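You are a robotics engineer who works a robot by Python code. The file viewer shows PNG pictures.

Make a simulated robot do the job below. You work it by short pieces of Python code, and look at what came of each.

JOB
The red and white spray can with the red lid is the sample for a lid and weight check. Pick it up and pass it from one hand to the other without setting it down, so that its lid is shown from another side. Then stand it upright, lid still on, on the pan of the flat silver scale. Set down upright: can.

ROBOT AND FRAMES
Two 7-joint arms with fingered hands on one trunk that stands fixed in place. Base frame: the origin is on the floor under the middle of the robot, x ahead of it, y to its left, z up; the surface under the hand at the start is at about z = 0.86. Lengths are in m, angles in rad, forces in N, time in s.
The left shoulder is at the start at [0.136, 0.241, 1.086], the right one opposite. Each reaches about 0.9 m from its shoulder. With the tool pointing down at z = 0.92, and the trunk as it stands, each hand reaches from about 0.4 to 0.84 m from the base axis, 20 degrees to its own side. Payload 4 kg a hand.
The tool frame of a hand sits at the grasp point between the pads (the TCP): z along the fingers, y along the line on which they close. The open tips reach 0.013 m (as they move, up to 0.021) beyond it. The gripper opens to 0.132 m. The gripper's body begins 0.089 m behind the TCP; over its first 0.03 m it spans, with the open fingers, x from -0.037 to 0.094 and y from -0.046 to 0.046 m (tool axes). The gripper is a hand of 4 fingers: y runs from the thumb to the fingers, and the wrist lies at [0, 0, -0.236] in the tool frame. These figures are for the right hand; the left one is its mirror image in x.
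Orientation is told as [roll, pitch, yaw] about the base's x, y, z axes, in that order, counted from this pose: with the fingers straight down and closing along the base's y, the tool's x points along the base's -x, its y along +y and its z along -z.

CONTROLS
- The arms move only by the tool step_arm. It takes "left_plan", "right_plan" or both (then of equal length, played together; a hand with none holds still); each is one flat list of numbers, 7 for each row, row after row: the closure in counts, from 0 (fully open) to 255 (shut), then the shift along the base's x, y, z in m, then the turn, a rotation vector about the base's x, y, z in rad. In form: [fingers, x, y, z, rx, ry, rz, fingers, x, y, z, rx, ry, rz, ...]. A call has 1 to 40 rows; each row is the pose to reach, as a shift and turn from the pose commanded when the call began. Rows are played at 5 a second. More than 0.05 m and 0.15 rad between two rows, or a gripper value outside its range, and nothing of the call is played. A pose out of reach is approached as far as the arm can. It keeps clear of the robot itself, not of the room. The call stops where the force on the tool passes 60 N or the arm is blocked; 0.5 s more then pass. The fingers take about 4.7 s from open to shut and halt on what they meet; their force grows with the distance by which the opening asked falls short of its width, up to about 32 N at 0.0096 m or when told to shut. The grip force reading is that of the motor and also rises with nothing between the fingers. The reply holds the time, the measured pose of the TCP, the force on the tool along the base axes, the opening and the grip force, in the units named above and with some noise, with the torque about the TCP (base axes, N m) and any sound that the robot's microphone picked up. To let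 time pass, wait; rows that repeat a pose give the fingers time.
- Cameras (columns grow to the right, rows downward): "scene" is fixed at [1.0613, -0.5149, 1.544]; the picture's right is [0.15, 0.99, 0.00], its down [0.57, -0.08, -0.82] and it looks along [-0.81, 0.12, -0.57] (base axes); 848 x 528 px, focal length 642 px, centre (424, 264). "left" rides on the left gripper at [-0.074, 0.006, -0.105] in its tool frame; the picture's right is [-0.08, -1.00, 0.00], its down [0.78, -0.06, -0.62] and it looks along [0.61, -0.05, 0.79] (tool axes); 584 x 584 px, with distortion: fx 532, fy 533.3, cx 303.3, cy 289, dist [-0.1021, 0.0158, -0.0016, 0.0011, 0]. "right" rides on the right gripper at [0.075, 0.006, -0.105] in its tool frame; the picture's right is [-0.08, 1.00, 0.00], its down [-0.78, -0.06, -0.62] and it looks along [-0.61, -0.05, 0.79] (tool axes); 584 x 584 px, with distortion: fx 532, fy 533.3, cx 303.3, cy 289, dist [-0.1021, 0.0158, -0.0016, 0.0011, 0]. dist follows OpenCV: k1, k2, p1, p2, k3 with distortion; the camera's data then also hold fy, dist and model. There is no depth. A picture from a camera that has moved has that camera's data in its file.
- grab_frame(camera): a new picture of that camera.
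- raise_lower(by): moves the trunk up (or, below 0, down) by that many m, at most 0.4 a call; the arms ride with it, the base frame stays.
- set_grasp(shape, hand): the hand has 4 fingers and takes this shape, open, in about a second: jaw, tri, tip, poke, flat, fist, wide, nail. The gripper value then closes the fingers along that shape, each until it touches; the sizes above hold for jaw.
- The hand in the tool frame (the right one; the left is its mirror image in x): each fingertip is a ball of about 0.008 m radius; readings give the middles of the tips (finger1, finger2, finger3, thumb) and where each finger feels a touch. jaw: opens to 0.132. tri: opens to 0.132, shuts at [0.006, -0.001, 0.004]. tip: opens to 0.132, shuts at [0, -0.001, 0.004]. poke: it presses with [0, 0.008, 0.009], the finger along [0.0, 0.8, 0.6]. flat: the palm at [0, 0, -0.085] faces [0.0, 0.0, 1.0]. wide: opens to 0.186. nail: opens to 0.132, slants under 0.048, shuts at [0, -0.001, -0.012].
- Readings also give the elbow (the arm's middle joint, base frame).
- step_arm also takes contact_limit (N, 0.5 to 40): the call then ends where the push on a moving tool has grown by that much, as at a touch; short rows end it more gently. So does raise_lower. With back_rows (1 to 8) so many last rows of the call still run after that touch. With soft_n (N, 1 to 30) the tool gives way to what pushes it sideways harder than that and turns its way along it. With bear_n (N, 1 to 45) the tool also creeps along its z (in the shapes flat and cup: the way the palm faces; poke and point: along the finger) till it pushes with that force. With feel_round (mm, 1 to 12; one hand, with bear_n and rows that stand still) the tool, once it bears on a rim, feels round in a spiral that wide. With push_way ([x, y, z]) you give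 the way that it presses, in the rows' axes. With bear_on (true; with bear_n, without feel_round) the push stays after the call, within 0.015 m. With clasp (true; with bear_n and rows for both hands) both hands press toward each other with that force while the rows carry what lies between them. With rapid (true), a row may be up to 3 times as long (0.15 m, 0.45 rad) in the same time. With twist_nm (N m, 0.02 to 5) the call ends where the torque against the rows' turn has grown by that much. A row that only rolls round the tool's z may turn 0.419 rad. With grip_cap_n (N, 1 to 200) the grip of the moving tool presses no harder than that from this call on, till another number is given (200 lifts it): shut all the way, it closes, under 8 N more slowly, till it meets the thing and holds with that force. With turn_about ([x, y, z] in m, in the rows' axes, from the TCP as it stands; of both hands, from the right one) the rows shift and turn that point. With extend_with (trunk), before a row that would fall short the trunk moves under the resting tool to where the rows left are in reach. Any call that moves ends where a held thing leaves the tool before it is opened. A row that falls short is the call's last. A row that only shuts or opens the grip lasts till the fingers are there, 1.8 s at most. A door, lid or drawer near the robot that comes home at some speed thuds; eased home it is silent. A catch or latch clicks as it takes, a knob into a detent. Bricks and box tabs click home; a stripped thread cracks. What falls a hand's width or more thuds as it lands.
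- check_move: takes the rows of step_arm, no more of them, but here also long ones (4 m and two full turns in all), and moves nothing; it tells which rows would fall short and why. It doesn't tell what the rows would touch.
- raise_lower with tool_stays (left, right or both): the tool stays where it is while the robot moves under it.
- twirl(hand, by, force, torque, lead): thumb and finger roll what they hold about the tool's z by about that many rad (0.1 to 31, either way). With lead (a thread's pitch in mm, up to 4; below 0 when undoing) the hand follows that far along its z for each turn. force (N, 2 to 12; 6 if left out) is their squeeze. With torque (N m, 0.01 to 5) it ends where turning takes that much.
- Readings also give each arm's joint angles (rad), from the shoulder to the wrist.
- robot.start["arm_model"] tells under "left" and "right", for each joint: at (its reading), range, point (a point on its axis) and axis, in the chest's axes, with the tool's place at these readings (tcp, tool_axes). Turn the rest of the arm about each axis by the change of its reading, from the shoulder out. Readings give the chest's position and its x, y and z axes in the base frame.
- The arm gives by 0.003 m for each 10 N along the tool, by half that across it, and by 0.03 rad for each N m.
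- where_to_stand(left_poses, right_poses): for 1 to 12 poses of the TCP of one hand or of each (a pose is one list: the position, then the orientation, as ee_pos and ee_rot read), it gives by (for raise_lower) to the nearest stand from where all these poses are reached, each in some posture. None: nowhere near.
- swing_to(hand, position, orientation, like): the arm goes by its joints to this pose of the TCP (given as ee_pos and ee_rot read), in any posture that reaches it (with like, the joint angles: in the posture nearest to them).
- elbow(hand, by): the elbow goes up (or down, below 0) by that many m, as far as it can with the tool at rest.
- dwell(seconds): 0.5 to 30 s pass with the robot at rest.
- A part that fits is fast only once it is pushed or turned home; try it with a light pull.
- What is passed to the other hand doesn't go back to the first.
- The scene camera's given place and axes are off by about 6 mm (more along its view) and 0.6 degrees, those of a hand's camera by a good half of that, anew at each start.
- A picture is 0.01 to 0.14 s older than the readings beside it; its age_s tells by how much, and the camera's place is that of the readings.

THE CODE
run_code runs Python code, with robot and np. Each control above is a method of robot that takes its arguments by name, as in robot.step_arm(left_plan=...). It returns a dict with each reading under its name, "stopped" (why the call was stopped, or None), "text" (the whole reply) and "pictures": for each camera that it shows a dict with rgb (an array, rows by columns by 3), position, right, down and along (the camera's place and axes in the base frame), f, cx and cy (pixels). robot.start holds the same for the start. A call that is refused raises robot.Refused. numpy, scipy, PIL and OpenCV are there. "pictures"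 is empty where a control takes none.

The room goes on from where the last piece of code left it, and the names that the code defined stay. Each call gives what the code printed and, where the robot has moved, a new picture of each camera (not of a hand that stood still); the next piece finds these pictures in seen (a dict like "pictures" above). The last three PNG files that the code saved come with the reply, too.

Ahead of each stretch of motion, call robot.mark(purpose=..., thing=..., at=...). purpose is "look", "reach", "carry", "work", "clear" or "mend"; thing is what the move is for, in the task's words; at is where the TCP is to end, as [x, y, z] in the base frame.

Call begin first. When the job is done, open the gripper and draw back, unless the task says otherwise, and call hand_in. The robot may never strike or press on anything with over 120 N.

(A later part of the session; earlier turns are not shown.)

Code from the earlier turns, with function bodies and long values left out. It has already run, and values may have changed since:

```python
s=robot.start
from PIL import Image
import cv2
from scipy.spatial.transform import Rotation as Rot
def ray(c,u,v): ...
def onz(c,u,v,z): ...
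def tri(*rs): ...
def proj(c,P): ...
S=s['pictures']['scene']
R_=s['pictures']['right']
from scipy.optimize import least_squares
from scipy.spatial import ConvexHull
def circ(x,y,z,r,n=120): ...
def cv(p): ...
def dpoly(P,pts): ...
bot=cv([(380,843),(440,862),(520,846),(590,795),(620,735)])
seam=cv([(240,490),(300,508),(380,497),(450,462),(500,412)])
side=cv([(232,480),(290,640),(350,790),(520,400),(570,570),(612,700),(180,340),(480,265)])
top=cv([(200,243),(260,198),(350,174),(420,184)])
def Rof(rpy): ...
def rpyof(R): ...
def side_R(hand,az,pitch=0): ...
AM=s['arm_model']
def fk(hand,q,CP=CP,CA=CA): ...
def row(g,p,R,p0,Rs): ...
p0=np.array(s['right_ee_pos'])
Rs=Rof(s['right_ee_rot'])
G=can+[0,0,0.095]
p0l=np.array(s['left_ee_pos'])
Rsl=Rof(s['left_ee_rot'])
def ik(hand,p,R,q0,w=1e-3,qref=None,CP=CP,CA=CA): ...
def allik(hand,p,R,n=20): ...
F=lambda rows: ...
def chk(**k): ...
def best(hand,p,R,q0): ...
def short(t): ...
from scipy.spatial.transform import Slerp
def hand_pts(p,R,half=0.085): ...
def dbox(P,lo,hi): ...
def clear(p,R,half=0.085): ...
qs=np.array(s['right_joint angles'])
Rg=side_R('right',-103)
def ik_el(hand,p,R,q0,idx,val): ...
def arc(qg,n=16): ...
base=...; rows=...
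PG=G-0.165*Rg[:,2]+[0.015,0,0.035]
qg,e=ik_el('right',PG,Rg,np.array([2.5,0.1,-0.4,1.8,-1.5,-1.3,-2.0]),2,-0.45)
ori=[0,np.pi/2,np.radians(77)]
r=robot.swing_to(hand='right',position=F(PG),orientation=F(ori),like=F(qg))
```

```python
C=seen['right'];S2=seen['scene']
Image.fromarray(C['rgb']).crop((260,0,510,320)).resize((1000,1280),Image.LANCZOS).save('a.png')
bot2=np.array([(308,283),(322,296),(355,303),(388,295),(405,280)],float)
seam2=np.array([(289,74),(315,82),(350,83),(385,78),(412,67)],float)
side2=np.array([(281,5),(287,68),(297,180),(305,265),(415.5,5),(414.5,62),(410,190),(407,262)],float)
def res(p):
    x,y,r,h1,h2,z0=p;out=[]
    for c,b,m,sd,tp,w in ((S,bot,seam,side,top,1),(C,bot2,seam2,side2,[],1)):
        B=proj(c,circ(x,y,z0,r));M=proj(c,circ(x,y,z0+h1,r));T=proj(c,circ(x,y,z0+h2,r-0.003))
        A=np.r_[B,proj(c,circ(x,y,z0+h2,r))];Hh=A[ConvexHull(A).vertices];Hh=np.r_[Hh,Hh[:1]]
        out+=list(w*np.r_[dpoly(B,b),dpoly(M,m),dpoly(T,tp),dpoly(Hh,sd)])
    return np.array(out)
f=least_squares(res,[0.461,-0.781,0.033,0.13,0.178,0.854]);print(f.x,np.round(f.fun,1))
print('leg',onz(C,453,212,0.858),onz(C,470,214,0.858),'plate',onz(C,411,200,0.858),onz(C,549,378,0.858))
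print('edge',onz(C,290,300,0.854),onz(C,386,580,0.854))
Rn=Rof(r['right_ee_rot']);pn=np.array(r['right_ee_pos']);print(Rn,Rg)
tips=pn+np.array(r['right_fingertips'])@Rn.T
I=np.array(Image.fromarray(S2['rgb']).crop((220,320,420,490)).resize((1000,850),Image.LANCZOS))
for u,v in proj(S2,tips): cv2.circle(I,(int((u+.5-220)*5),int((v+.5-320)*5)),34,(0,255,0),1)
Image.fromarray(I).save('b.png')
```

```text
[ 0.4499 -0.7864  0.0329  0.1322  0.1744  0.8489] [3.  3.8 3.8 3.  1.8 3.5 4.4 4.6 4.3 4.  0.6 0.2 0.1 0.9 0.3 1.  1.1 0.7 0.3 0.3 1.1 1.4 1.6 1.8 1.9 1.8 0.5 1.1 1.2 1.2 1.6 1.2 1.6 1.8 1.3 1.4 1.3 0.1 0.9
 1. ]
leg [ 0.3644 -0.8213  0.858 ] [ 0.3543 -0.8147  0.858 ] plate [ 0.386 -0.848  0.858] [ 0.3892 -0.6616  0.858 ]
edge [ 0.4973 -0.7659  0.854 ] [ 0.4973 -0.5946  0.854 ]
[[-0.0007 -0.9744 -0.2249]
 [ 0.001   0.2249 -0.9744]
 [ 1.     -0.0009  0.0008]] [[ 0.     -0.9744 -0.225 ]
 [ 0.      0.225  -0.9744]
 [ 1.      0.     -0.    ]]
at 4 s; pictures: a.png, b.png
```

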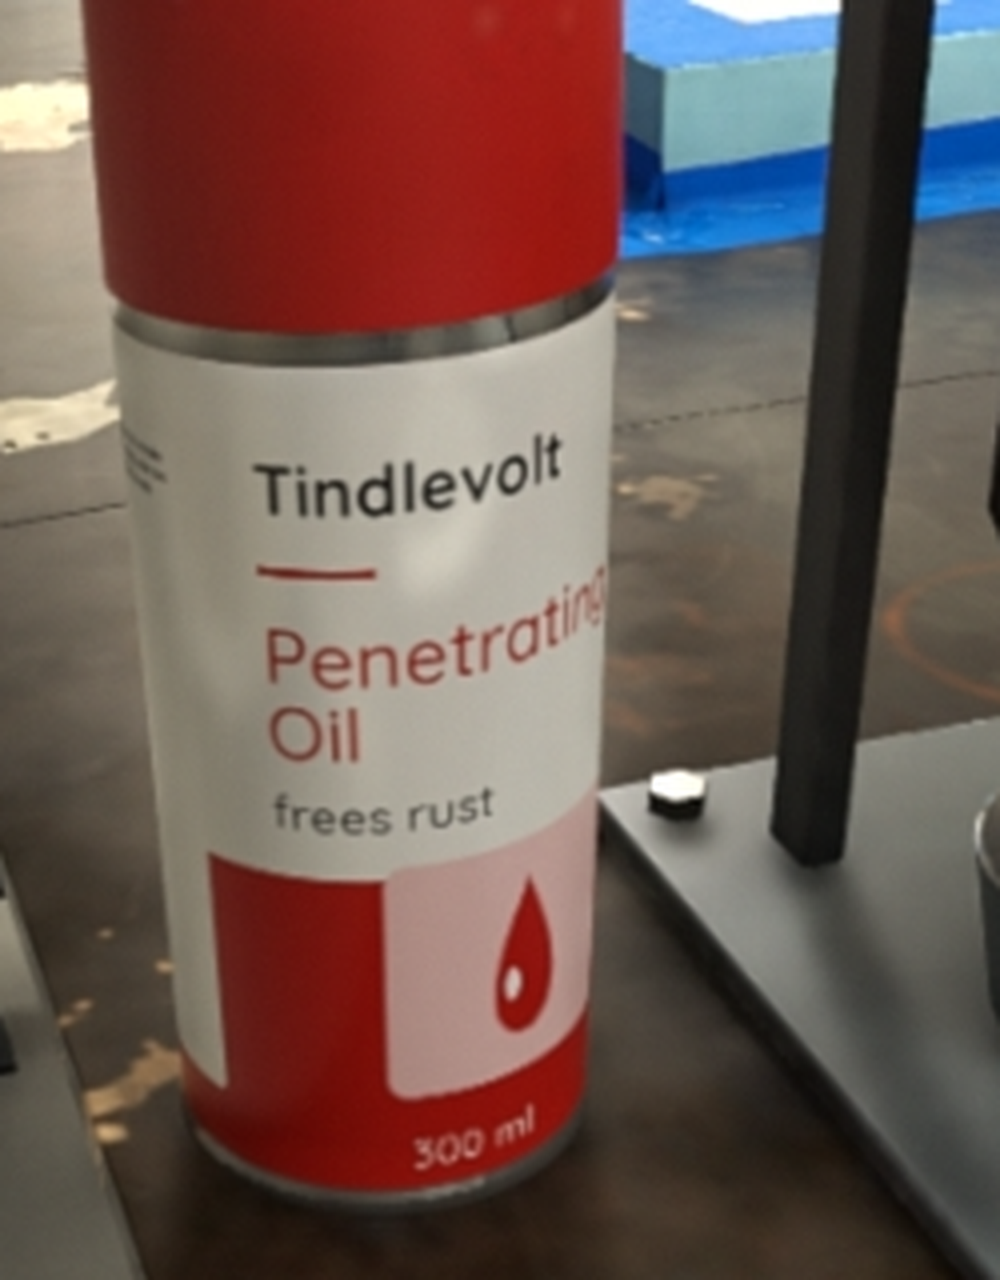

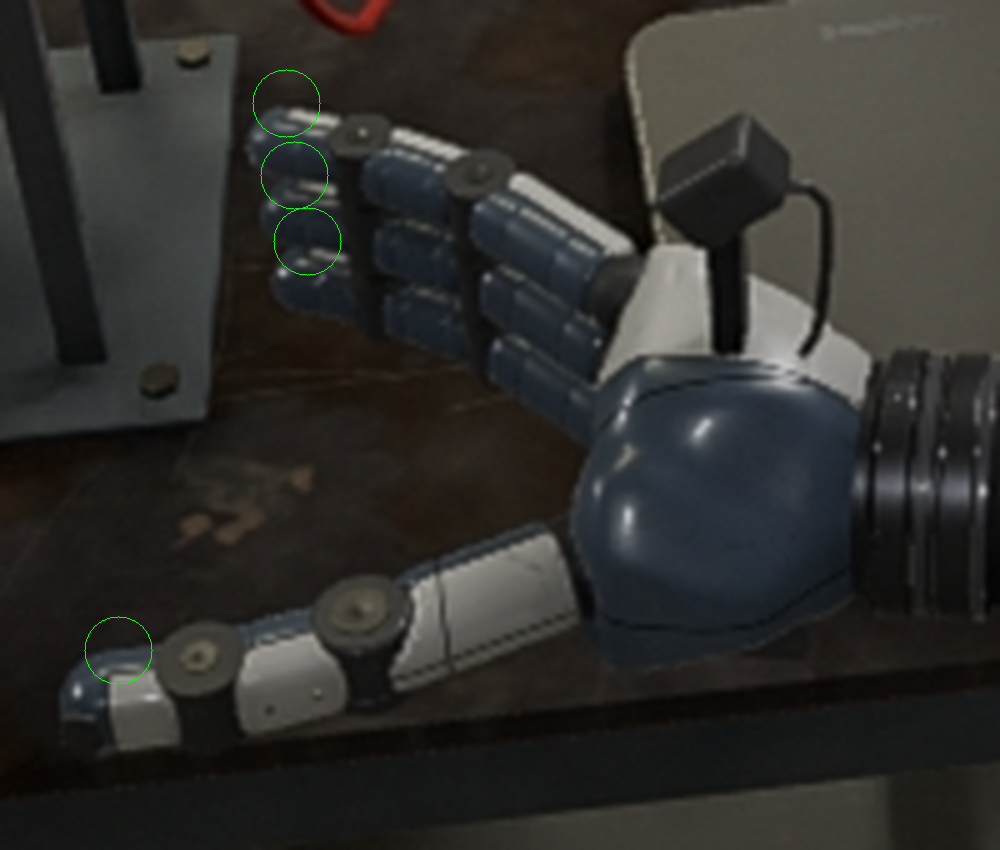

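```python
def pert(c,d):
    A=np.c_[c['right'],c['down'],c['along']];c=dict(c)
    c['position']=np.array(c['position'])+A@d[:3];B=A@Rot.from_rotvec(d[3:]).as_matrix()
    c['right'],c['down'],c['along']=B.T;return c
obs_t=np.array([(281,143),(294,217),(305,283),(98,708)])/5+[220,320]-0.5
tl=p0l+np.array(s['left_fingertips'])@Rsl.T;tr=p0+np.array(s['right_fingertips'])@Rs.T
print(proj(S,tl),proj(S,tr))
pairs=[((459.2,398.2),(466.5,175)),((397.3,401.1),(355,175)),((439.3,394.9),(434,164.5)),((443.5,407.1),(434,193.5)),((400.1,414.5),(358,202.5)),((251.2,395.5),(83,132)),((261,402.5),(105,144))]
lab=[(cv((478,692)),np.array((208,853))/4+[259.5,-.5]),(cv((511,805)),np.array((228,1088))/4+[259.5,-.5]),(cv((478,545)),np.array((258,570))/4+[259.5,-.5])]
def res(p):
    x,y,r_,h1,h2,z0=p[:6];ds=p[6:12];dr=p[12:18]
    Sx=pert(S,ds);Cx=pert(C,dr);Rx=pert(R_,dr);out=[]
    for c,b,m,sd,tp in ((Sx,bot,seam,side,top),(Cx,bot2,seam2,side2,[])):
        B=proj(c,circ(x,y,z0,r_));M=proj(c,circ(x,y,z0+h1,r_));T=proj(c,circ(x,y,z0+h2,r_-0.003))
        A=np.r_[B,proj(c,circ(x,y,z0+h2,r_))];Hh=A[ConvexHull(A).vertices];Hh=np.r_[Hh,Hh[:1]]
        out+=list(np.r_[dpoly(B,b),dpoly(M,m),dpoly(T,tp),dpoly(Hh,sd)])
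    out+=list(((proj(Sx,tips)-obs_t)/1.2).ravel())
    out+=list(((proj(Sx,tr[3])-[302.5,208])/2).ravel())+list(((proj(Sx,tl)-[(811,214),(825,223),(838,232),(709,231)])/2.5).ravel())
    for a,b in pairs: out.append(tri(ray(Sx,*a),ray(Rx,*b))[1][0]/0.0006)
    for a,b in lab:
        P,e=tri(ray(Sx,*a),ray(Cx,*b));out+=[e[0]/0.0006,(np.hypot(P[0]-x,P[1]-y)-r_)/0.001]
    return np.r_[out,ds[:3]/[.005,.005,.009],ds[3:]/0.008,dr[:3]/0.003,dr[3:]/0.005]
f=least_squares(res,np.r_[0.452,-0.781,0.033,0.13,0.178,0.856,np.zeros(12)],x_scale=0.003,diff_step=None)
print(f.x,f.cost)
Sx=pert(S,f.x[6:12]);dr=f.x[12:18];ds=f.x[6:12];Rx=pert(R_,dr);Cx=pert(C,dr)
for a,b in pairs: print(tri(ray(Sx,*a),ray(Rx,*b))[0])
print('leg',onz(Cx,453,212,0.862),onz(Sx,236,392,0.862))
print('tips in hand cam',proj(C,tips),proj(Cx,tips))
```

```text
[[829.3052 223.5017]
 [816.1814 213.7072]
 [804.8593 204.4677]
 [701.8675 222.4703]] [[414.6942 186.1581]
 [416.3893 195.1055]
 [419.5007 203.8624]
 [301.7377 202.5155]]
[ 0.4527 -0.7775  0.032   0.1285  0.1766  0.8596 -0.0022 -0.0027  0.0119  0.0081  0.     -0.0064 -0.0003 -0.0006 -0.006   0.0035 -0.0032  0.0012] 177.16944184101064
[ 0.4327 -0.3734  0.8794]
[ 0.4266 -0.4589  0.8799]
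[ 0.4225 -0.3993  0.8793]
[ 0.4465 -0.3977  0.8801]
[ 0.4506 -0.4574  0.8791]
[ 0.3785 -0.661   0.8703]
[ 0.3907 -0.6476  0.8673]
leg [ 0.3653 -0.82    0.862 ] [ 0.3598 -0.6856  0.862 ]
tips in hand cam [[627.1954 143.4881]
 [595.8424 231.021 ]
 [576.3254 304.1876]
 [ 13.4318 272.2075]] [[615.2373 154.3218]
 [586.5927 237.3663]
 [568.9455 307.3664]
 [ 28.2762 277.4205]]
at 4 s; pictures: none, as the robot has not moved
```

```python
tl=tl[[2,1,0,3]]
f=least_squares(res,np.r_[0.452,-0.781,0.033,0.13,0.178,0.856,np.zeros(12)],x_scale=0.003)
print(f.x,f.cost);print(np.round(f.fun,1))
Sx=pert(S,f.x[6:12]);dr=f.x[12:18];ds=f.x[6:12];Rx=pert(R_,dr);Cx=pert(C,dr)
for a,b in pairs: print(tri(ray(Sx,*a),ray(Rx,*b))[0])
print('leg',onz(Cx,453,212,0.864),onz(Sx,236,392,0.864))
zt=f.x[5]
print('edge',onz(Cx,290,300,zt),onz(Cx,386,580,zt),onz(Rx,75,263,zt),onz(Rx,550,231,zt),onz(Sx,528,440,zt))
# hand camera alone
for z0 in (0.855,0.86):
    def r2(p):
        x,y,r_,h1=p
        B=proj(C,circ(x,y,z0,r_));M=proj(C,circ(x,y,z0+h1,r_))
        A=np.r_[B,proj(C,circ(x,y,z0+.177,r_))];Hh=A[ConvexHull(A).vertices];Hh=np.r_[Hh,Hh[:1]]
        return np.r_[dpoly(B,bot2),dpoly(M,seam2),dpoly(Hh,side2)]
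    print(z0,least_squares(r2,[.452,-.78,.033,.13]).x)
```

```text
[ 0.4529 -0.7771  0.032   0.1283  0.1763  0.86   -0.0027 -0.0032  0.0129  0.0074  0.0005 -0.0065 -0.0004 -0.0008 -0.0058  0.0034 -0.0032  0.0013] 12.043728159252808
[ 0.2  0.2  0.3  0.4  0.4  1.   0.4  0.1  0.2  0.3  0.4  0.1  0.   0.5  0.   0.7  0.4  0.5  0.1  0.2  0.5  0.8  0.3  0.4  0.1  0.5  0.3  0.2  0.1  0.1  0.4
  0.4  0.6  0.6  0.   0.   1.   0.1  0.5  0.2 -0.1 -0.2 -1.  -0.3 -0.8 -0.1  1.  -0.8 -0.2  0.   0.8 -0.2 -0.2 -0.   0.1  0.4 -0.1  0.   0.7  0.   0.   0.4
  0.6  0.9  0.   0.7  0.5  0.4 -0.3  0.7 -0.5 -0.5 -0.6  1.4  0.9  0.1 -0.8 -0.1 -0.3 -1.9  0.7 -0.6  0.3]
[ 0.4327 -0.3735  0.8794]
[ 0.4265 -0.4589  0.8799]
[ 0.4224 -0.3994  0.8793]
[ 0.4465 -0.3978  0.8801]
[ 0.4506 -0.4574  0.8792]
[ 0.3785 -0.6609  0.8703]
[ 0.3907 -0.6475  0.8673]
leg [ 0.367  -0.8171  0.864 ] [ 0.3619 -0.6849  0.864 ]
edge [ 0.4992 -0.7618  0.86  ] [ 0.4991 -0.5909  0.86  ] [ 0.5018 -0.7128  0.86  ] [ 0.5006 -0.2888  0.86  ] [ 0.5015 -0.292   0.86  ]
0.855 [ 0.4515 -0.7799  0.0318  0.1284]
0.86 [ 0.4534 -0.7735  0.031   0.1253]
at 4 s; pictures: none, as the robot has not moved
```

```python
can=np.array([0.453,-0.777,0.86]);G=can+[0,0,0.093]+0.002*Rg[:,2]
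cur={'right':(PG.copy(),Rg.copy()),'left':(np.array([0.459,-0.0128,1.149]),Rof([-0.001,0,0.002]))}
def bez(P,u):
    P=[np.array(p,float) for p in P]
    while len(P)>1: P=[a+(b-a)*u for a,b in zip(P[:-1],P[1:])]
    return P[0]
ease=lambda u:(lambda v:v*v*(3-2*v))(min(1,max(0,u)))
def mk(hand,seq):
    return F([v for g,p,R in seq for v in row(g,p,R,*cur[hand])])
def show(r,hands=('left','right')):
    print('stopped',r['stopped'])
    for l in r['text'].split('\n'):
        if not any(l.startswith(h) for h in ('left','right')) or any(l.startswith(h) for h in hands): print(l)
def go(right=None,left=None,**k):
    pl={h+'_plan':mk(h,q) for h,q in (('right',right),('left',left)) if q}
    r=robot.step_arm(**pl,**k)
    for h,q in (('right',right),('left',left)):
        if q: cur[h]=(np.array(q[-1][1]),q[-1][2]) if not r['stopped'] else (np.array(r[h+'_ee_pos']),Rof(r[h+'_ee_rot']))
    show(r,[h for h,q in (('right',right),('left',left)) if q]);return r
N=11
app=[(min(58,10*(i+1)),bez([PG,G-0.12*Rg[:,2],G-0.07*Rg[:,2],G],ease((i+1)/N)),Rg) for i in range(N)]
HR=np.array([0.68,-0.17,1.06]);RH=side_R('right',-14);RL=side_R('left',-100);HL=HR-[0,0,0.05];PL=HL-0.12*RL[:,2]
rest=[(255,G+[0.03,0.02,0.06],Rg),(255,[0.66,-0.5,1.04],side_R('right',-62)),(255,HR,RH)]
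t1=chk(right_plan=mk('right',app+rest),left_plan=mk('left',[(58,PL,RL)]*(N+3)));print(t1)
if 'every row' in t1:
    robot.mark(purpose='reach',thing='red and white spray can',at=F(G))
    r=go(right=app)
```

```text
every row is in reach
stopped None
t: 6.5
right_ee_pos: [0.4532, -0.7791, 0.9521]
right_ee_rot: [1.245, 1.569, 2.588]
right_force: [-0.2, -0.4, 0.1]
right_ft_torque: [0.01, -0.05, 0.01]
right_grip_width: 0.102
right_grip_force: 0.0
right_shape: jaw
right_fingertips: [[0.0232, 0.0594, 0.005], [0.0, 0.0598, 0.005], [-0.0231, 0.0588, 0.0045], [0.0001, -0.0607, 0.004]]
right_joint angles: [2.306, 0.251, -0.703, 1.618, -1.653, -0.956, -1.866]
right_elbow: [0.4455, -0.3445, 1.1876]
right joints allow a turn about the tool's z of: [5.585, -1.047]
trunk travel left (down, up): [-0.104, 0.247]
chest position: [0.1173, -0.0008, 1.0932]
chest axes: [[0.9419, -0.0001, -0.3359], [0.0, 1.0, -0.0001], [0.3359, 0.0001, 0.9419]]
at 6 s; pictures: scene, right
```

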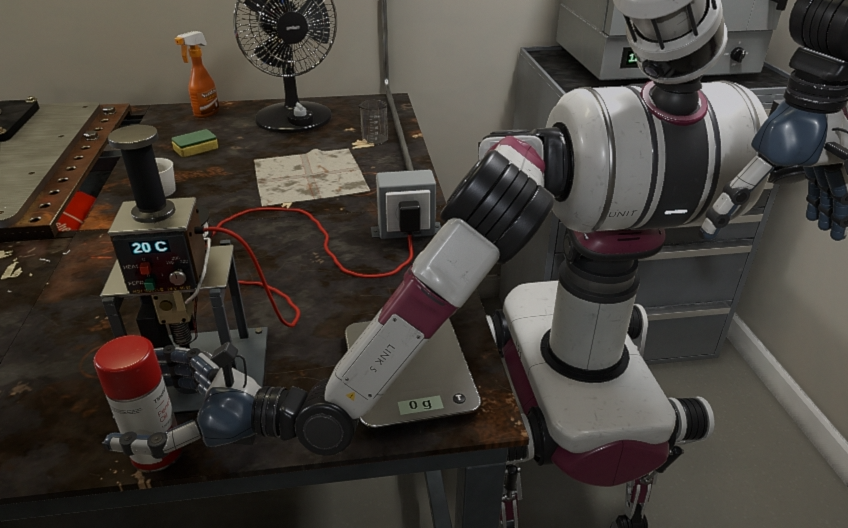

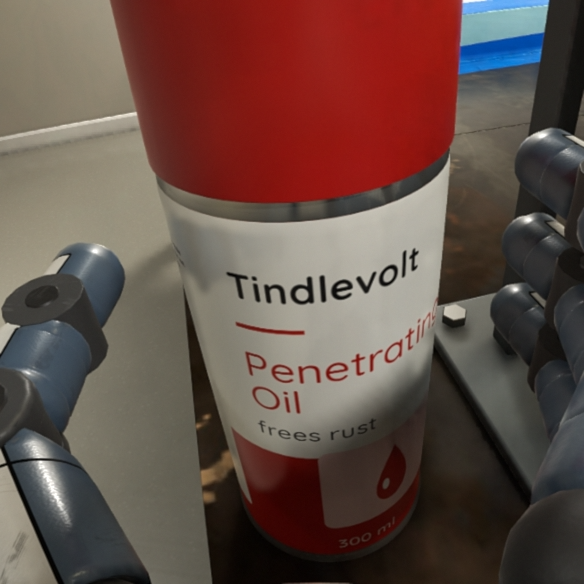

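```python
C3=seen['right']
bot3=np.array([(255,523),(285,550),(335,562),(385,549),(415,515)],float)
seam3=np.array([(160,177),(210,197),(280,203),(350,196),(410,176),(447,149)],float)
side3=np.array([(113,5),(150,160),(176,250),(210,380),(238,480),(462,5),(453,130),(441,280),(426,430)],float)
for c in (C3,pert(C3,dr)):
    def r2(p):
        x,y,z0,h1=p;r_=0.032
        B=proj(c,circ(x,y,z0,r_));M=proj(c,circ(x,y,z0+h1,r_))
        A=np.r_[B,M,proj(c,circ(x,y,z0+.177,r_))];Hh=A[ConvexHull(A).vertices];Hh=np.r_[Hh,Hh[:1]]
        return np.r_[dpoly(B,bot3),dpoly(M,seam3),dpoly(Hh,side3)]
    g=least_squares(r2,[.453,-.777,.86,.128]);print(g.x,np.abs(g.fun).max(),Rg.T@(g.x[:3]-r['right_ee_pos']))
```

```text
[ 0.4499 -0.7823  0.8519  0.1325] 4.29040241770997 [-0.1002  0.0025  0.0038]
[ 0.4512 -0.7785  0.8574  0.1314] 3.2184462068034114 [-0.0947  0.0021 -0.0001]
at 6 s; pictures: none, as the robot has not moved
```

```python
G=G+0.0015*Rg[:,1]
r=go(right=[(255,G,Rg)]*2,grip_cap_n=24)
```

```text
stopped None
t: 7.3
right_ee_pos: [0.4525, -0.7781, 0.9508]
right_ee_rot: [1.072, 1.569, 2.414]
right_force: [-0.1, 0.6, 0.0]
right_ft_torque: [-0.04, 0.04, 0.0]
right_grip_width: 0.0892
right_grip_force: 0.0
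right_shape: jaw
right_fingertips: [[0.0226, 0.05, 0.0043], [0.0, 0.0508, 0.0045], [-0.0237, 0.0503, 0.0051], [-0.0006, -0.0547, 0.0024]]
right_joint angles: [2.307, 0.25, -0.707, 1.627, -1.658, -0.955, -1.857]
right_elbow: [0.4479, -0.3477, 1.1906]
right joints allow a turn about the tool's z of: [5.585, -1.047]
trunk travel left (down, up): [-0.104, 0.247]
chest position: [0.1172, -0.0009, 1.0932]
chest axes: [[0.942, 0.0, -0.3357], [0.0, 1.0, 0.0], [0.3357, 0.0, 0.942]]
at 7 s; pictures: scene, right
```

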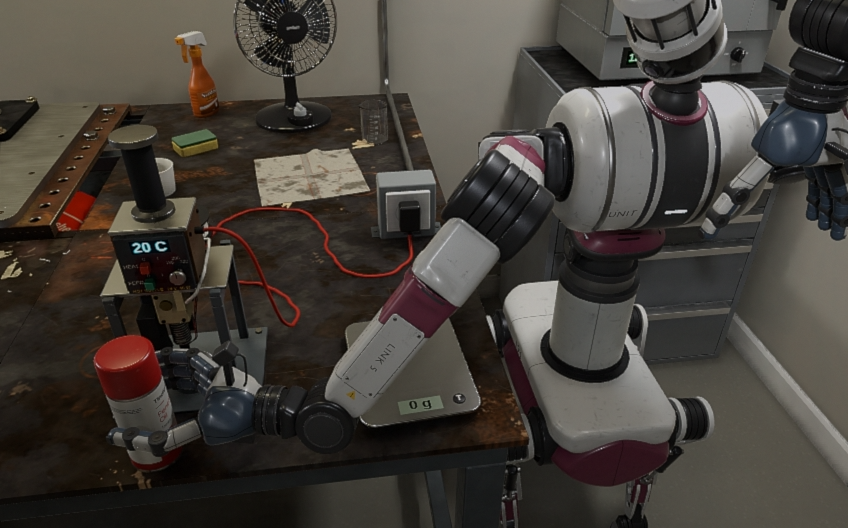

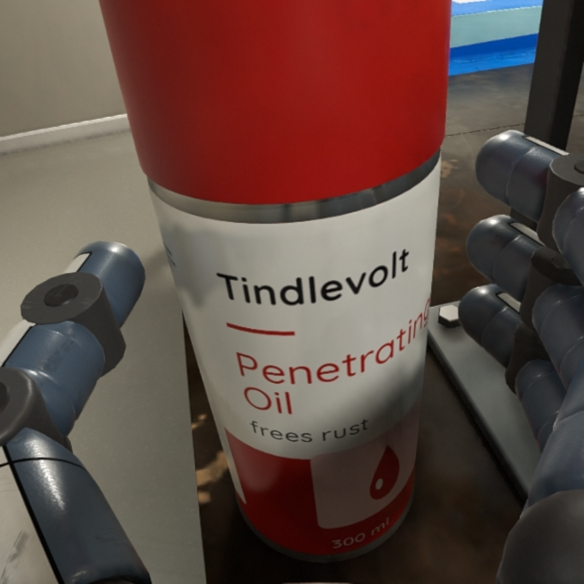

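```python
r=robot.step_arm(right_plan=[255,0,0,0,0,0,0]*6);show(r,['right'])
```

```text
stopped None
t: 9.6
right_ee_pos: [0.4525, -0.7784, 0.9508]
right_ee_rot: [0.969, 1.57, 2.312]
right_force: [-0.2, -0.5, 0.1]
right_mean force: [0.21, -0.69, 0.08]
right_ft_torque: [0.01, -0.01, 0.0]
right_grip_width: 0.0583
right_grip_force: 24.1
right_shape: jaw
right_fingertips: [[0.0226, 0.035, 0.0059], [-0.0012, 0.035, 0.0047], [-0.0228, 0.0353, 0.0046], [0.0002, -0.0423, 0.004]]
right_touch: [[0.0229, 0.0295, 0.0041], [0.0001, 0.0289, 0.0035], [-0.0234, 0.0281, 0.0039], [0.0, -0.0348, 0.0029]]
right_joint angles: [2.307, 0.25, -0.707, 1.627, -1.658, -0.955, -1.857]
right_elbow: [0.4479, -0.3477, 1.1906]
right joints allow a turn about the tool's z of: [5.585, -1.047]
trunk travel left (down, up): [-0.104, 0.247]
chest position: [0.1172, -0.001, 1.0932]
chest axes: [[0.942, 0.0, -0.3357], [0.0, 1.0, 0.0001], [0.3357, -0.0001, 0.942]]
at 10 s; pictures: scene, right
```

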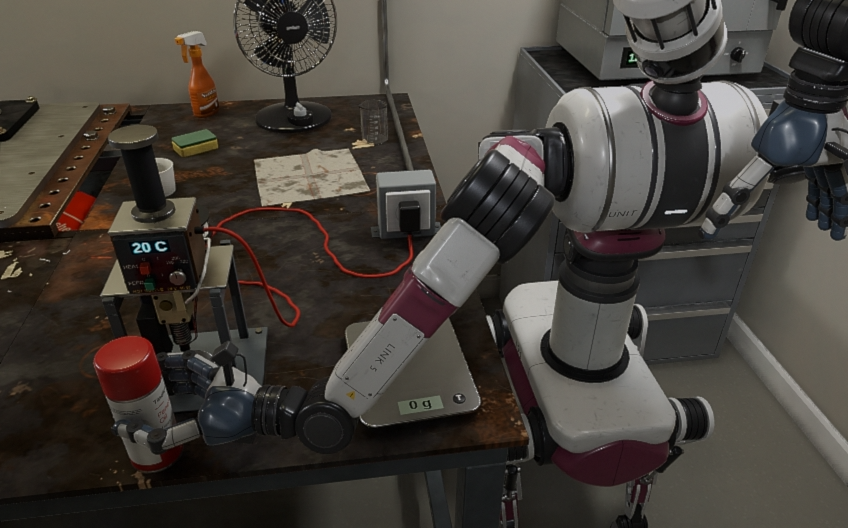

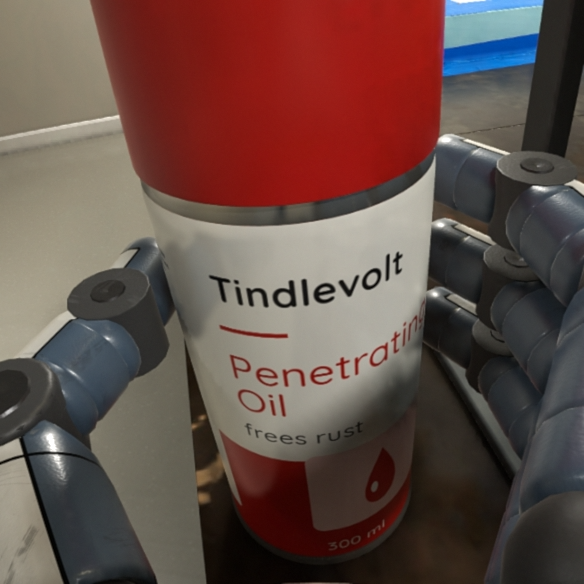

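```python
cur['right']=(np.array([0.4525,-0.7783,0.951]),Rg);G=cur['right'][0]
canR=np.array([-0.091,-0.003,-0.002])
PS=np.array([0.36,-0.415,0.923]);RS=side_R('left',-101)
for HRc,az,azl in (([0.68,-0.17,1.01],-14,-100),([0.68,-0.12,1.02],-10,-98),([0.68,-0.2,1.02],-15,-100),([0.68,-0.25,1.02],-18,-100),([0.66,-0.2,1.02],-15,-100),([0.68,-0.12,1.05],-10,-98),([0.68,-0.17,1.05],-14,-100)):
    HR=np.array(HRc);RH=side_R('right',az);RL=side_R('left',azl);HL=HR-[0,0,0.048];PL=HL-0.12*RL[:,2]
    PK=HR-0.07*RH[:,2]+[0,-0.04,0];PK[2]=1.22;RK=side_R('right',az-12)
    rr=[(255,G+[0.03,0.02,0.06],Rg),(255,[0.66,-0.5,1.02],side_R('right',-62)),(255,HR,RH),(255,HR,RH),(80,HR-0.06*RH[:,2],RH),(80,PK,RK),(80,PK,RK),(80,PK,RK),(80,PK,RK)]
    ll=[(58,PL,RL)]*3+[(58,HL,RL)]*3+[(255,PS+[0,0,0.03],RS),(255,PS,RS),(60,PS-0.1*RS[:,2]+[0,0,0.01],RS)]
    print(HRc,az,chk(right_plan=mk('right',rr),left_plan=mk('left',ll))[:330])
print([onz(Sx,*p,0.88) for p in [(343.5,325.5),(447,310.5),(484,409),(363.5,429)]])
```

```text
[0.68, -0.17, 1.01] -14 every row is in reach
[0.68, -0.12, 1.02] -10 every row is in reach
[0.68, -0.2, 1.02] -15 every row is in reach
[0.68, -0.25, 1.02] -18 every row is in reach
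[0.66, -0.2, 1.02] -15 every row is in reach
[0.68, -0.12, 1.05] -10 every row is in reach
[0.68, -0.17, 1.05] -14 every row is in reach
[array([ 0.254 , -0.5258,  0.88  ]), array([ 0.239 , -0.3563,  0.88  ]), array([ 0.4574, -0.3434,  0.88  ]), array([ 0.4696, -0.5085,  0.88  ])]
at 10 s; pictures: scene
```

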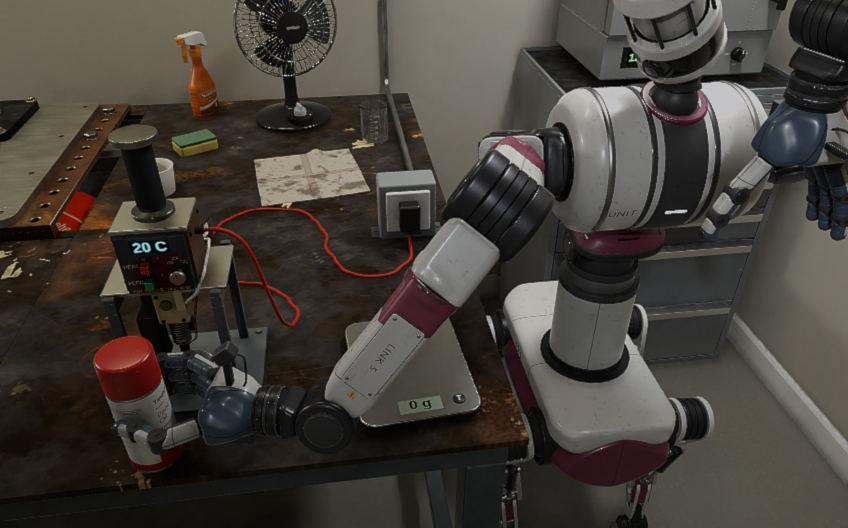

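```python
HR=np.array([0.67,-0.21,1.02]);RH=side_R('right',-15);RL=side_R('left',-100)
robot.mark(purpose='carry',thing='red and white spray can',at=F(HR))
L1=G+[0.012,0.006,0.05]
r=go(right=[(255,bez([G,G+[0,0,0.03],L1],ease((i+1)/5)),Rg) for i in range(5)])
```

```text
stopped None
t: 11.1
right_ee_pos: [0.4621, -0.7725, 1.0033]
right_ee_rot: [0.852, 1.57, 2.196]
right_force: [0.3, -0.1, -3.3]
right_ft_torque: [0.0, 0.01, -0.02]
right_grip_width: 0.0583
right_grip_force: 23.4
right_shape: jaw
right_fingertips: [[0.0226, 0.035, 0.0059], [-0.0012, 0.035, 0.0047], [-0.0228, 0.0353, 0.0046], [0.0002, -0.0423, 0.004]]
right_touch: [[0.0221, 0.0296, 0.004], [-0.0006, 0.0293, 0.0041], [-0.023, 0.0291, 0.0045], [0.0001, -0.0351, 0.0037]]
right_joint angles: [2.421, 0.208, -0.738, 1.656, -1.642, -0.946, -1.958]
right_elbow: [0.437, -0.333, 1.2297]
right joints allow a turn about the tool's z of: [5.585, -1.047]
trunk travel left (down, up): [-0.104, 0.247]
chest position: [0.1171, -0.0013, 1.0934]
chest axes: [[0.9421, 0.0001, -0.3352], [0.0, 1.0, 0.0004], [0.3352, -0.0004, 0.9421]]
at 11 s; pictures: scene, right
```

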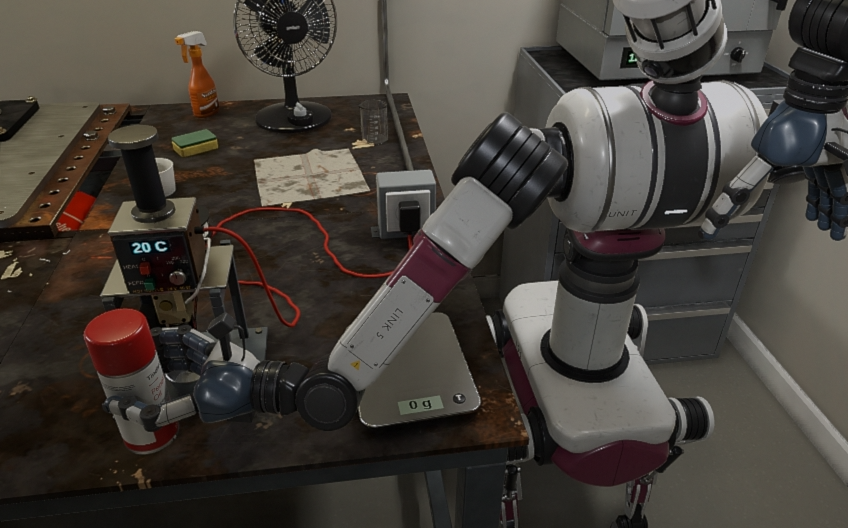

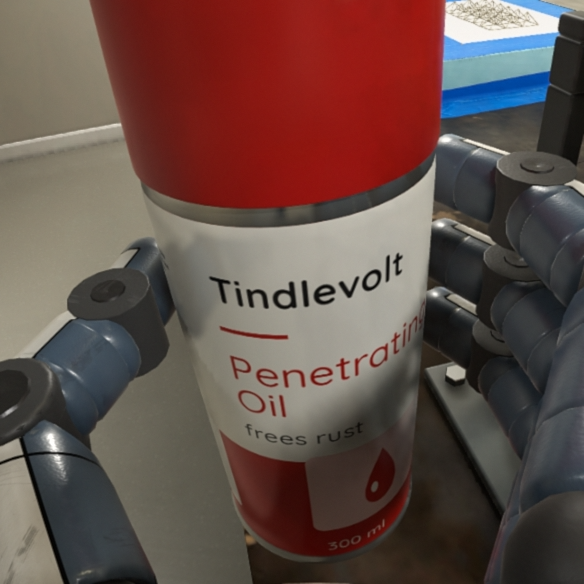

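```python
axis=HR+RH@np.array([0,canR[1],canR[2]])
HL=axis-[0,0,0.048]+0.002*RL[:,2]+0.002*RL[:,1];PL=HL-0.13*RL[:,2]
N=26
slL=Slerp([0,1],Rot.from_matrix([cur['left'][1],RL]))
rr=[];ll=[]
for i in range(N):
    u=ease((i+1)/N)
    rr.append((255,bez([L1,[0.68,-0.58,1.02],HR],u),side_R('right',-103+88*u)))
    v=ease((i+1)/(N-1))
    ll.append((min(58,4*(i+1)),bez([cur['left'][0],[0.64,0.0,1.06],PL],v),slL(v).as_matrix()))
def steps(hand,seq):
    P=[cur[hand][0]]+[x[1] for x in seq];Rr=[cur[hand][1]]+[x[2] for x in seq]
    return max(np.linalg.norm(np.array(b)-a) for a,b in zip(P,P[1:])),max(Rot.from_matrix(b@a.T).magnitude() for a,b in zip(Rr,Rr[1:]))
print(steps('right',rr),steps('left',ll))
def chain(h,q):
    p,R,J=fk(h,q);K=[J[1],J[3],J[4],J[5],p];return np.vstack([np.linspace(a,b,12) for a,b in zip(K,K[1:])]),J
qr=np.array(r['right_joint angles']);ql=np.array(r['left_joint angles'])
for i,(a,b) in enumerate(zip(rr,ll)):
    qr,e1=ik('right',a[1],a[2],qr);ql,e2=ik('left',b[1],b[2],ql)
    A,Ja=chain('right',qr);B,Jb=chain('left',ql)
    if i%3==1: print(i,np.round(qr,2),np.round(ql,2),round(e1+e2,3),np.round(Jb[3],2),round(np.linalg.norm(A[:,None]-B,axis=2).min(),3))
PK=HR-0.07*RH[:,2]+[0,-0.04,0];PK[2]=1.22;RK=side_R('right',-27)
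r2=[(255,HR,RH),(80,HR-0.06*RH[:,2],RH),(80,PK,RK),(80,PK,RK),(80,PK,RK),(80,PK,RK)]
l2=[(58,HL,RL)]*3+[(255,PS+[0,0,0.03],RS),(255,PS,RS),(60,PS-0.1*RS[:,2]+[0,0,0.01],RS)]
print(chk(right_plan=mk('right',rr),left_plan=mk('left',ll)))
print(chk(right_plan=mk('right',rr+r2),left_plan=mk('left',ll+l2)))
```

```text
(np.float64(0.035051504060105605), 0.08843425231315837) (np.float64(0.018794505086783715), 0.13184177728021562)
1 [ 2.42  0.19 -0.73  1.67 -1.66 -0.94 -1.94] [ 2.69  0.25  1.52  1.6   2.32  1.66 -0.22] 0.0 [0.38 0.3  1.32] 0.311
4 [ 2.44  0.1  -0.7   1.75 -1.75 -0.93 -1.85] [ 2.63  0.34  1.53  1.69  2.2   1.52 -0.33] 0.0 [0.39 0.33 1.31] 0.301
7 [ 2.48 -0.02 -0.65  1.87 -1.91 -0.93 -1.7 ] [ 2.52  0.48  1.55  1.8   2.02  1.29 -0.53] 0.0 [0.4  0.37 1.27] 0.29
10 [ 2.54 -0.16 -0.56  2.01 -2.1  -0.97 -1.54] [ 2.32  0.62  1.58  1.88  1.86  1.   -0.83] 0.0 [0.41 0.41 1.2 ] 0.29
13 [ 2.62 -0.29 -0.43  2.13 -2.27 -1.04 -1.41] [ 2.02  0.68  1.68  1.82  1.89  0.74 -1.36] 0.0 [0.42 0.43 1.12] 0.28
16 [ 2.7  -0.4  -0.28  2.23 -2.39 -1.12 -1.33] [ 1.66  0.6   1.94  1.6   2.14  0.74 -2.08] 0.0 [0.43 0.41 1.02] 0.271
19 [ 2.79 -0.4  -0.08  2.28 -2.47 -1.24 -1.38] [ 1.47  0.41  2.14  1.3   2.31  0.96 -2.64] 0.0 [0.44 0.35 0.96] 0.223
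22 [ 2.83 -0.4   0.07  2.3  -2.52 -1.3  -1.43] [ 1.44  0.26  2.22  1.02  2.39  1.17 -2.94] 0.0 [0.45 0.3  0.95] 0.164
25 [ 2.85 -0.4   0.12  2.3  -2.53 -1.32 -1.45] [ 1.45  0.22  2.24  0.95  2.4   1.22 -3.  ] 0.0 [0.45 0.29 0.95] 0.14
every row is in reach
every row is in reach
at 11 s; pictures: scene
```

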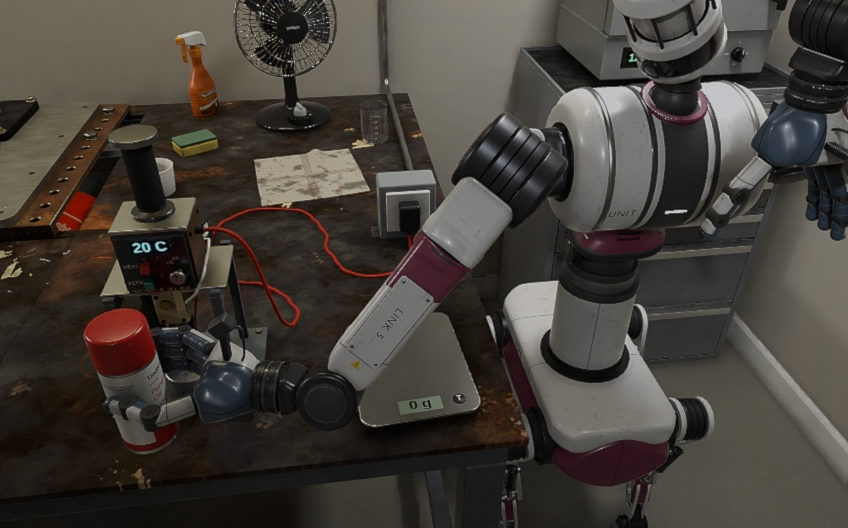

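```python
ql0=np.array(r['left_joint angles'])
for q3 in (1.5,1.2):
    qlt,e=ik_el('left',PL,RL,np.array([1.7,0.3,1.5,0.95,0,-1.1,0]),2,q3);print('target',qlt,e)
    off0=cur['left'][0]-fk('left',ql0)[0]
    ll=[];ql=ql0;qr=np.array(r['right_joint angles'])
    for i in range(N):
        v=ease((i+1)/N);p,R,J=fk('left',ql0+(qlt-ql0)*v)
        ll.append((min(58,4*(i+1)),p+off0*(1-v),Rot.from_matrix(R).as_matrix()))
    ll[-1]=(58,PL,RL)
    for i,(a,b) in enumerate(zip(rr,ll)):
        qr,e1=ik('right',a[1],a[2],qr);ql,e2=ik('left',b[1],b[2],ql,w=5e-3)
        A,Ja=chain('right',qr);B,Jb=chain('left',ql)
        if i%3==1: print(i,np.round(b[1],3),np.round(b[2][:,2],2),np.round(ql,2),round(e2,3),round(np.linalg.norm(A[:,None]-B,axis=2).min(),3))
    print(steps('left',ll))
    print(chk(right_plan=mk('right',rr),left_plan=mk('left',ll)))
    print(chk(right_plan=mk('right',rr+r2),left_plan=mk('left',ll+l2)))
```

```text
target [ 1.756   0.3092  1.5     0.9476  0.0398 -1.1051 -0.2059] 2.5072397434138428e-08
1 [ 0.474 -0.022  1.147] [ 0.03 -0.04 -1.  ] [ 2.69  0.23  1.51  1.57  2.31  1.64 -0.2 ] 0.0 0.304
4 [ 0.546 -0.061  1.143] [ 0.19 -0.25 -0.95] [ 2.63  0.24  1.49  1.52  2.14  1.4  -0.21] 0.0 0.27
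7 [ 0.66  -0.103  1.157] [ 0.45 -0.49 -0.75] [ 2.53  0.24  1.45  1.44  1.88  1.01 -0.21] 0.0 0.266
10 [ 0.769 -0.119  1.19 ] [ 0.65 -0.65 -0.38] [ 2.41  0.25  1.4   1.34  1.53  0.54 -0.19] 0.0 0.301
13 [ 0.822 -0.117  1.207] [ 0.65 -0.76 -0.01] [ 2.17  0.27  1.51  1.23  1.07  0.13 -0.21] 0.0 0.336
16 [ 0.809 -0.115  1.17 ] [ 0.43 -0.88  0.19] [ 2.07  0.28  1.4   1.12  0.87 -0.37 -0.32] 0.0 0.351
19 [ 0.761 -0.108  1.086] [ 0.14 -0.98  0.16] [ 2.    0.28  1.26  1.03  0.66 -0.79 -0.36] 0.0 0.229
22 [ 0.713 -0.091  1.005] [-0.09 -1.    0.05] [ 1.94  0.27  1.15  0.97  0.52 -1.05 -0.39] 0.0 0.153
25 [ 0.693 -0.081  0.972] [-0.17 -0.98 -0.  ] [ 1.92  0.27  1.11  0.95  0.46 -1.15 -0.4 ] 0.0 0.14
(np.float64(0.04263069369074574), 0.1559013298828571)
every row is in reach
every row is in reach
target [ 1.886   0.2812  1.2     0.9477  0.3624 -1.1326 -0.3558] 8.163726937712572e-11
1 [ 0.473 -0.022  1.146] [ 0.03 -0.04 -1.  ] [ 2.69  0.23  1.51  1.57  2.31  1.64 -0.2 ] 0.0 0.304
4 [ 0.544 -0.058  1.137] [ 0.17 -0.23 -0.96] [ 2.62  0.24  1.49  1.52  2.15  1.42 -0.21] 0.0 0.272
7 [ 0.657 -0.097  1.141] [ 0.42 -0.46 -0.78] [ 2.52  0.24  1.44  1.44  1.9   1.05 -0.23] 0.0 0.269
10 [ 0.768 -0.113  1.16 ] [ 0.63 -0.62 -0.46] [ 2.39  0.25  1.39  1.34  1.58  0.6  -0.26] 0.0 0.304
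13 [ 0.825 -0.115  1.169] [ 0.65 -0.75 -0.11] [ 2.22  0.26  1.39  1.23  1.27  0.14 -0.36] 0.0 0.339
16 [ 0.816 -0.116  1.136] [ 0.46 -0.89  0.09] [ 2.16  0.25  1.2   1.12  1.06 -0.39 -0.39] 0.0 0.341
19 [ 0.766 -0.109  1.066] [ 0.16 -0.98  0.1 ] [ 2.07  0.24  1.08  1.03  0.84 -0.81 -0.42] 0.0 0.225
22 [ 0.715 -0.092  0.999] [-0.08 -1.    0.03] [ 2.01  0.23  0.99  0.97  0.68 -1.09 -0.46] 0.0 0.153
25 [ 0.693 -0.081  0.972] [-0.17 -0.98 -0.  ] [ 1.98  0.23  0.95  0.95  0.63 -1.19 -0.47] 0.0 0.14
(np.float64(0.041772078024248774), 0.14815830290576917)
every row is in reach
every row is in reach
at 11 s; pictures: scene
```

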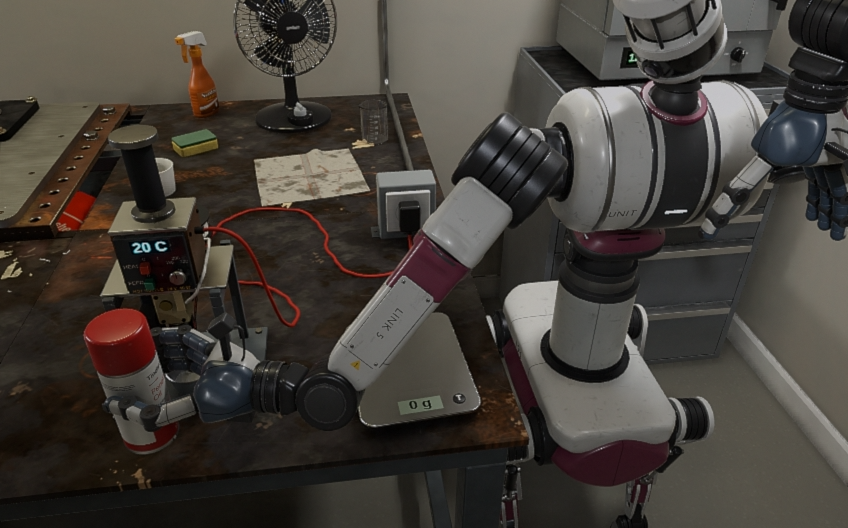

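```python
qlt,e=ik_el('left',PL,RL,np.array([1.7,0.3,1.5,0.95,0,-1.1,0]),2,1.35)
def qpath(c,v): return ql0+(qlt-ql0)*v+c[:7]*np.sin(np.pi*v)+c[7:]*np.sin(2*np.pi*v)
def cost(c):
    Q=np.array([qpath(c,v) for v in np.linspace(0,1,15)]);K=[fk('left',q) for q in Q];P=np.array([k[0] for k in K]);Z=np.array([k[1].ravel() for k in K])
    return np.r_[np.diff(Q,axis=0).ravel(),14*np.diff(P,axis=0).ravel(),1.0*np.diff(Z,axis=0).ravel()]
c=least_squares(cost,np.zeros(14)).x
ll=[];ql=ql0;qr=np.array(r['right_joint angles'])
for i in range(N):
    v=ease((i+1)/N);p,R,J=fk('left',qpath(c,v))
    ll.append((min(58,4*(i+1)),p+off0*(1-v),Rot.from_matrix(R).as_matrix()))
ll[-1]=(58,PL,RL)
for i,(a,b) in enumerate(zip(rr,ll)):
    qr,e1=ik('right',a[1],a[2],qr);ql,e2=ik('left',b[1],b[2],ql,w=5e-3)
    A,Ja=chain('right',qr);B,Jb=chain('left',ql)
    if i%2==1: print(i,np.round(b[1],3),np.round(b[2][:,2],2),np.round(ql,2),round(e2,3),round(np.linalg.norm(A[:,None]-B,axis=2).min(),3))
print(steps('left',ll))
print(chk(right_plan=mk('right',rr),left_plan=mk('left',ll)))
print(chk(right_plan=mk('right',rr+r2),left_plan=mk('left',ll+l2)))
```

```text
1 [ 0.464 -0.014  1.145] [ 0.03 -0.02 -1.  ] [ 2.7   0.25  1.52  1.61  2.31  1.65 -0.2 ] 0.0 0.308
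3 [ 0.476 -0.019  1.134] [ 0.1  -0.09 -0.99] [ 2.68  0.29  1.52  1.69  2.24  1.55 -0.22] 0.0 0.296
5 [ 0.494 -0.026  1.12 ] [ 0.21 -0.21 -0.96] [ 2.65  0.36  1.53  1.8   2.11  1.39 -0.24] 0.0 0.278
7 [ 0.518 -0.036  1.105] [ 0.31 -0.36 -0.88] [ 2.59  0.45  1.52  1.93  1.92  1.19 -0.27] 0.0 0.262
9 [ 0.547 -0.047  1.087] [ 0.39 -0.54 -0.75] [ 2.49  0.55  1.5   2.04  1.68  0.95 -0.31] 0.0 0.258
11 [ 0.576 -0.057  1.067] [ 0.41 -0.71 -0.57] [ 2.33  0.64  1.47  2.09  1.42  0.68 -0.37] 0.0 0.247
13 [ 0.602 -0.065  1.046] [ 0.37 -0.85 -0.37] [ 2.15  0.69  1.44  2.05  1.26  0.36 -0.55] 0.0 0.239
15 [ 0.626 -0.07   1.026] [ 0.28 -0.94 -0.2 ] [ 2.28  0.61  1.07  1.9   1.16 -0.19 -0.6 ] 0.0 0.236
17 [ 0.648 -0.075  1.008] [ 0.14 -0.99 -0.08] [ 2.22  0.51  0.96  1.67  0.95 -0.55 -0.56] 0.0 0.232
19 [ 0.669 -0.08   0.996] [ 0.01 -1.   -0.02] [ 2.14  0.4   0.93  1.4   0.82 -0.83 -0.54] 0.0 0.204
21 [ 0.683 -0.082  0.986] [-0.09 -1.   -0.  ] [ 2.07  0.3   0.91  1.17  0.74 -1.03 -0.52] 0.0 0.171
23 [ 0.691 -0.082  0.976] [-0.15 -0.99  0.  ] [ 2.02  0.24  0.9   1.01  0.7  -1.16 -0.5 ] 0.0 0.147
25 [ 0.693 -0.081  0.972] [-0.17 -0.98 -0.  ] [ 2.    0.22  0.9   0.95  0.68 -1.2  -0.49] 0.0 0.14
(np.float64(0.018683727273752303), 0.1368857217456071)
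every row is in reach
every row is in reach
at 11 s; pictures: scene
```

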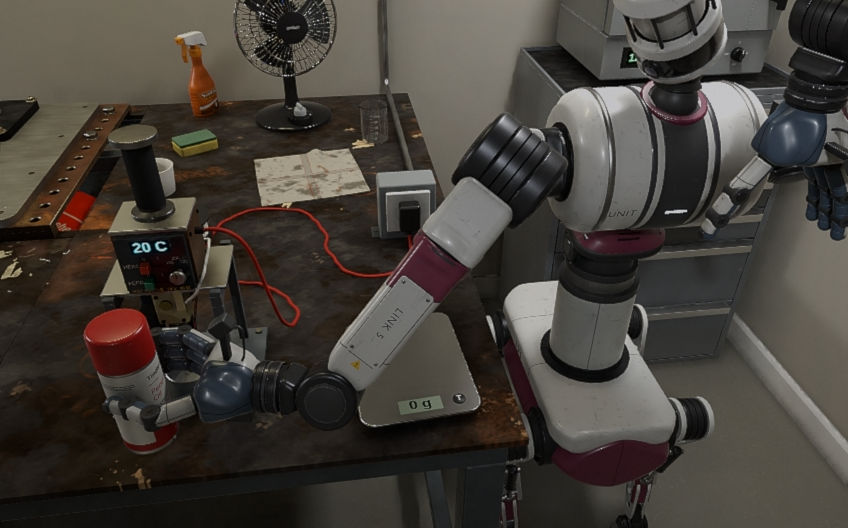

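```python
robot.mark(purpose='carry',thing='red and white spray can',at=F(HR))
r=go(right=rr,left=ll)
```

```text
stopped None
t: 16.9
left_ee_pos: [0.6944, -0.0802, 0.9716]
left_ee_rot: [-1.278, -1.567, -0.466]
left_force: [-0.3, -0.2, 1.3]
left_ft_torque: [-0.01, 0.01, 0.02]
left_grip_width: 0.1003
left_grip_force: 0.1
left_shape: jaw
left_fingertips: [[-0.0234, 0.0586, 0.005], [-0.0003, 0.0589, 0.0049], [0.0234, 0.0597, 0.0052], [0.0003, -0.0602, 0.0045]]
left_joint angles: [2.039, 0.18, 0.794, 0.941, 0.792, -1.237, -0.525]
left_elbow: [0.4777, 0.2815, 1.1083]
right_ee_pos: [0.6677, -0.2104, 1.0215]
right_ee_rot: [0.744, 1.567, -2.659]
right_force: [-0.3, -0.8, -2.5]
right_ft_torque: [0.01, 0.01, 0.0]
right_grip_width: 0.0583
right_grip_force: 24.3
right_shape: jaw
right_fingertips: [[0.0226, 0.035, 0.0059], [-0.0012, 0.035, 0.0047], [-0.0228, 0.0353, 0.0046], [0.0002, -0.0423, 0.004]]
right_touch: [[0.0238, 0.0289, 0.0033], [-0.0001, 0.0293, 0.0034], [-0.0231, 0.0286, 0.0032], [0.0003, -0.0352, 0.0029]]
right_joint angles: [2.801, -0.129, 0.258, 2.309, -2.599, -1.48, -1.702]
right_elbow: [0.3754, -0.191, 1.3311]
left joints allow a turn about the tool's z of: [2.967, -3.665]
right joints allow a turn about the tool's z of: [5.236, -0.349]
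trunk travel left (down, up): [-0.104, 0.247]
chest position: [0.1175, -0.0009, 1.0931]
chest axes: [[0.9418, 0.0, -0.3362], [0.0, 1.0, 0.0], [0.3362, 0.0, 0.9418]]
at 17 s; pictures: scene, right, left
```

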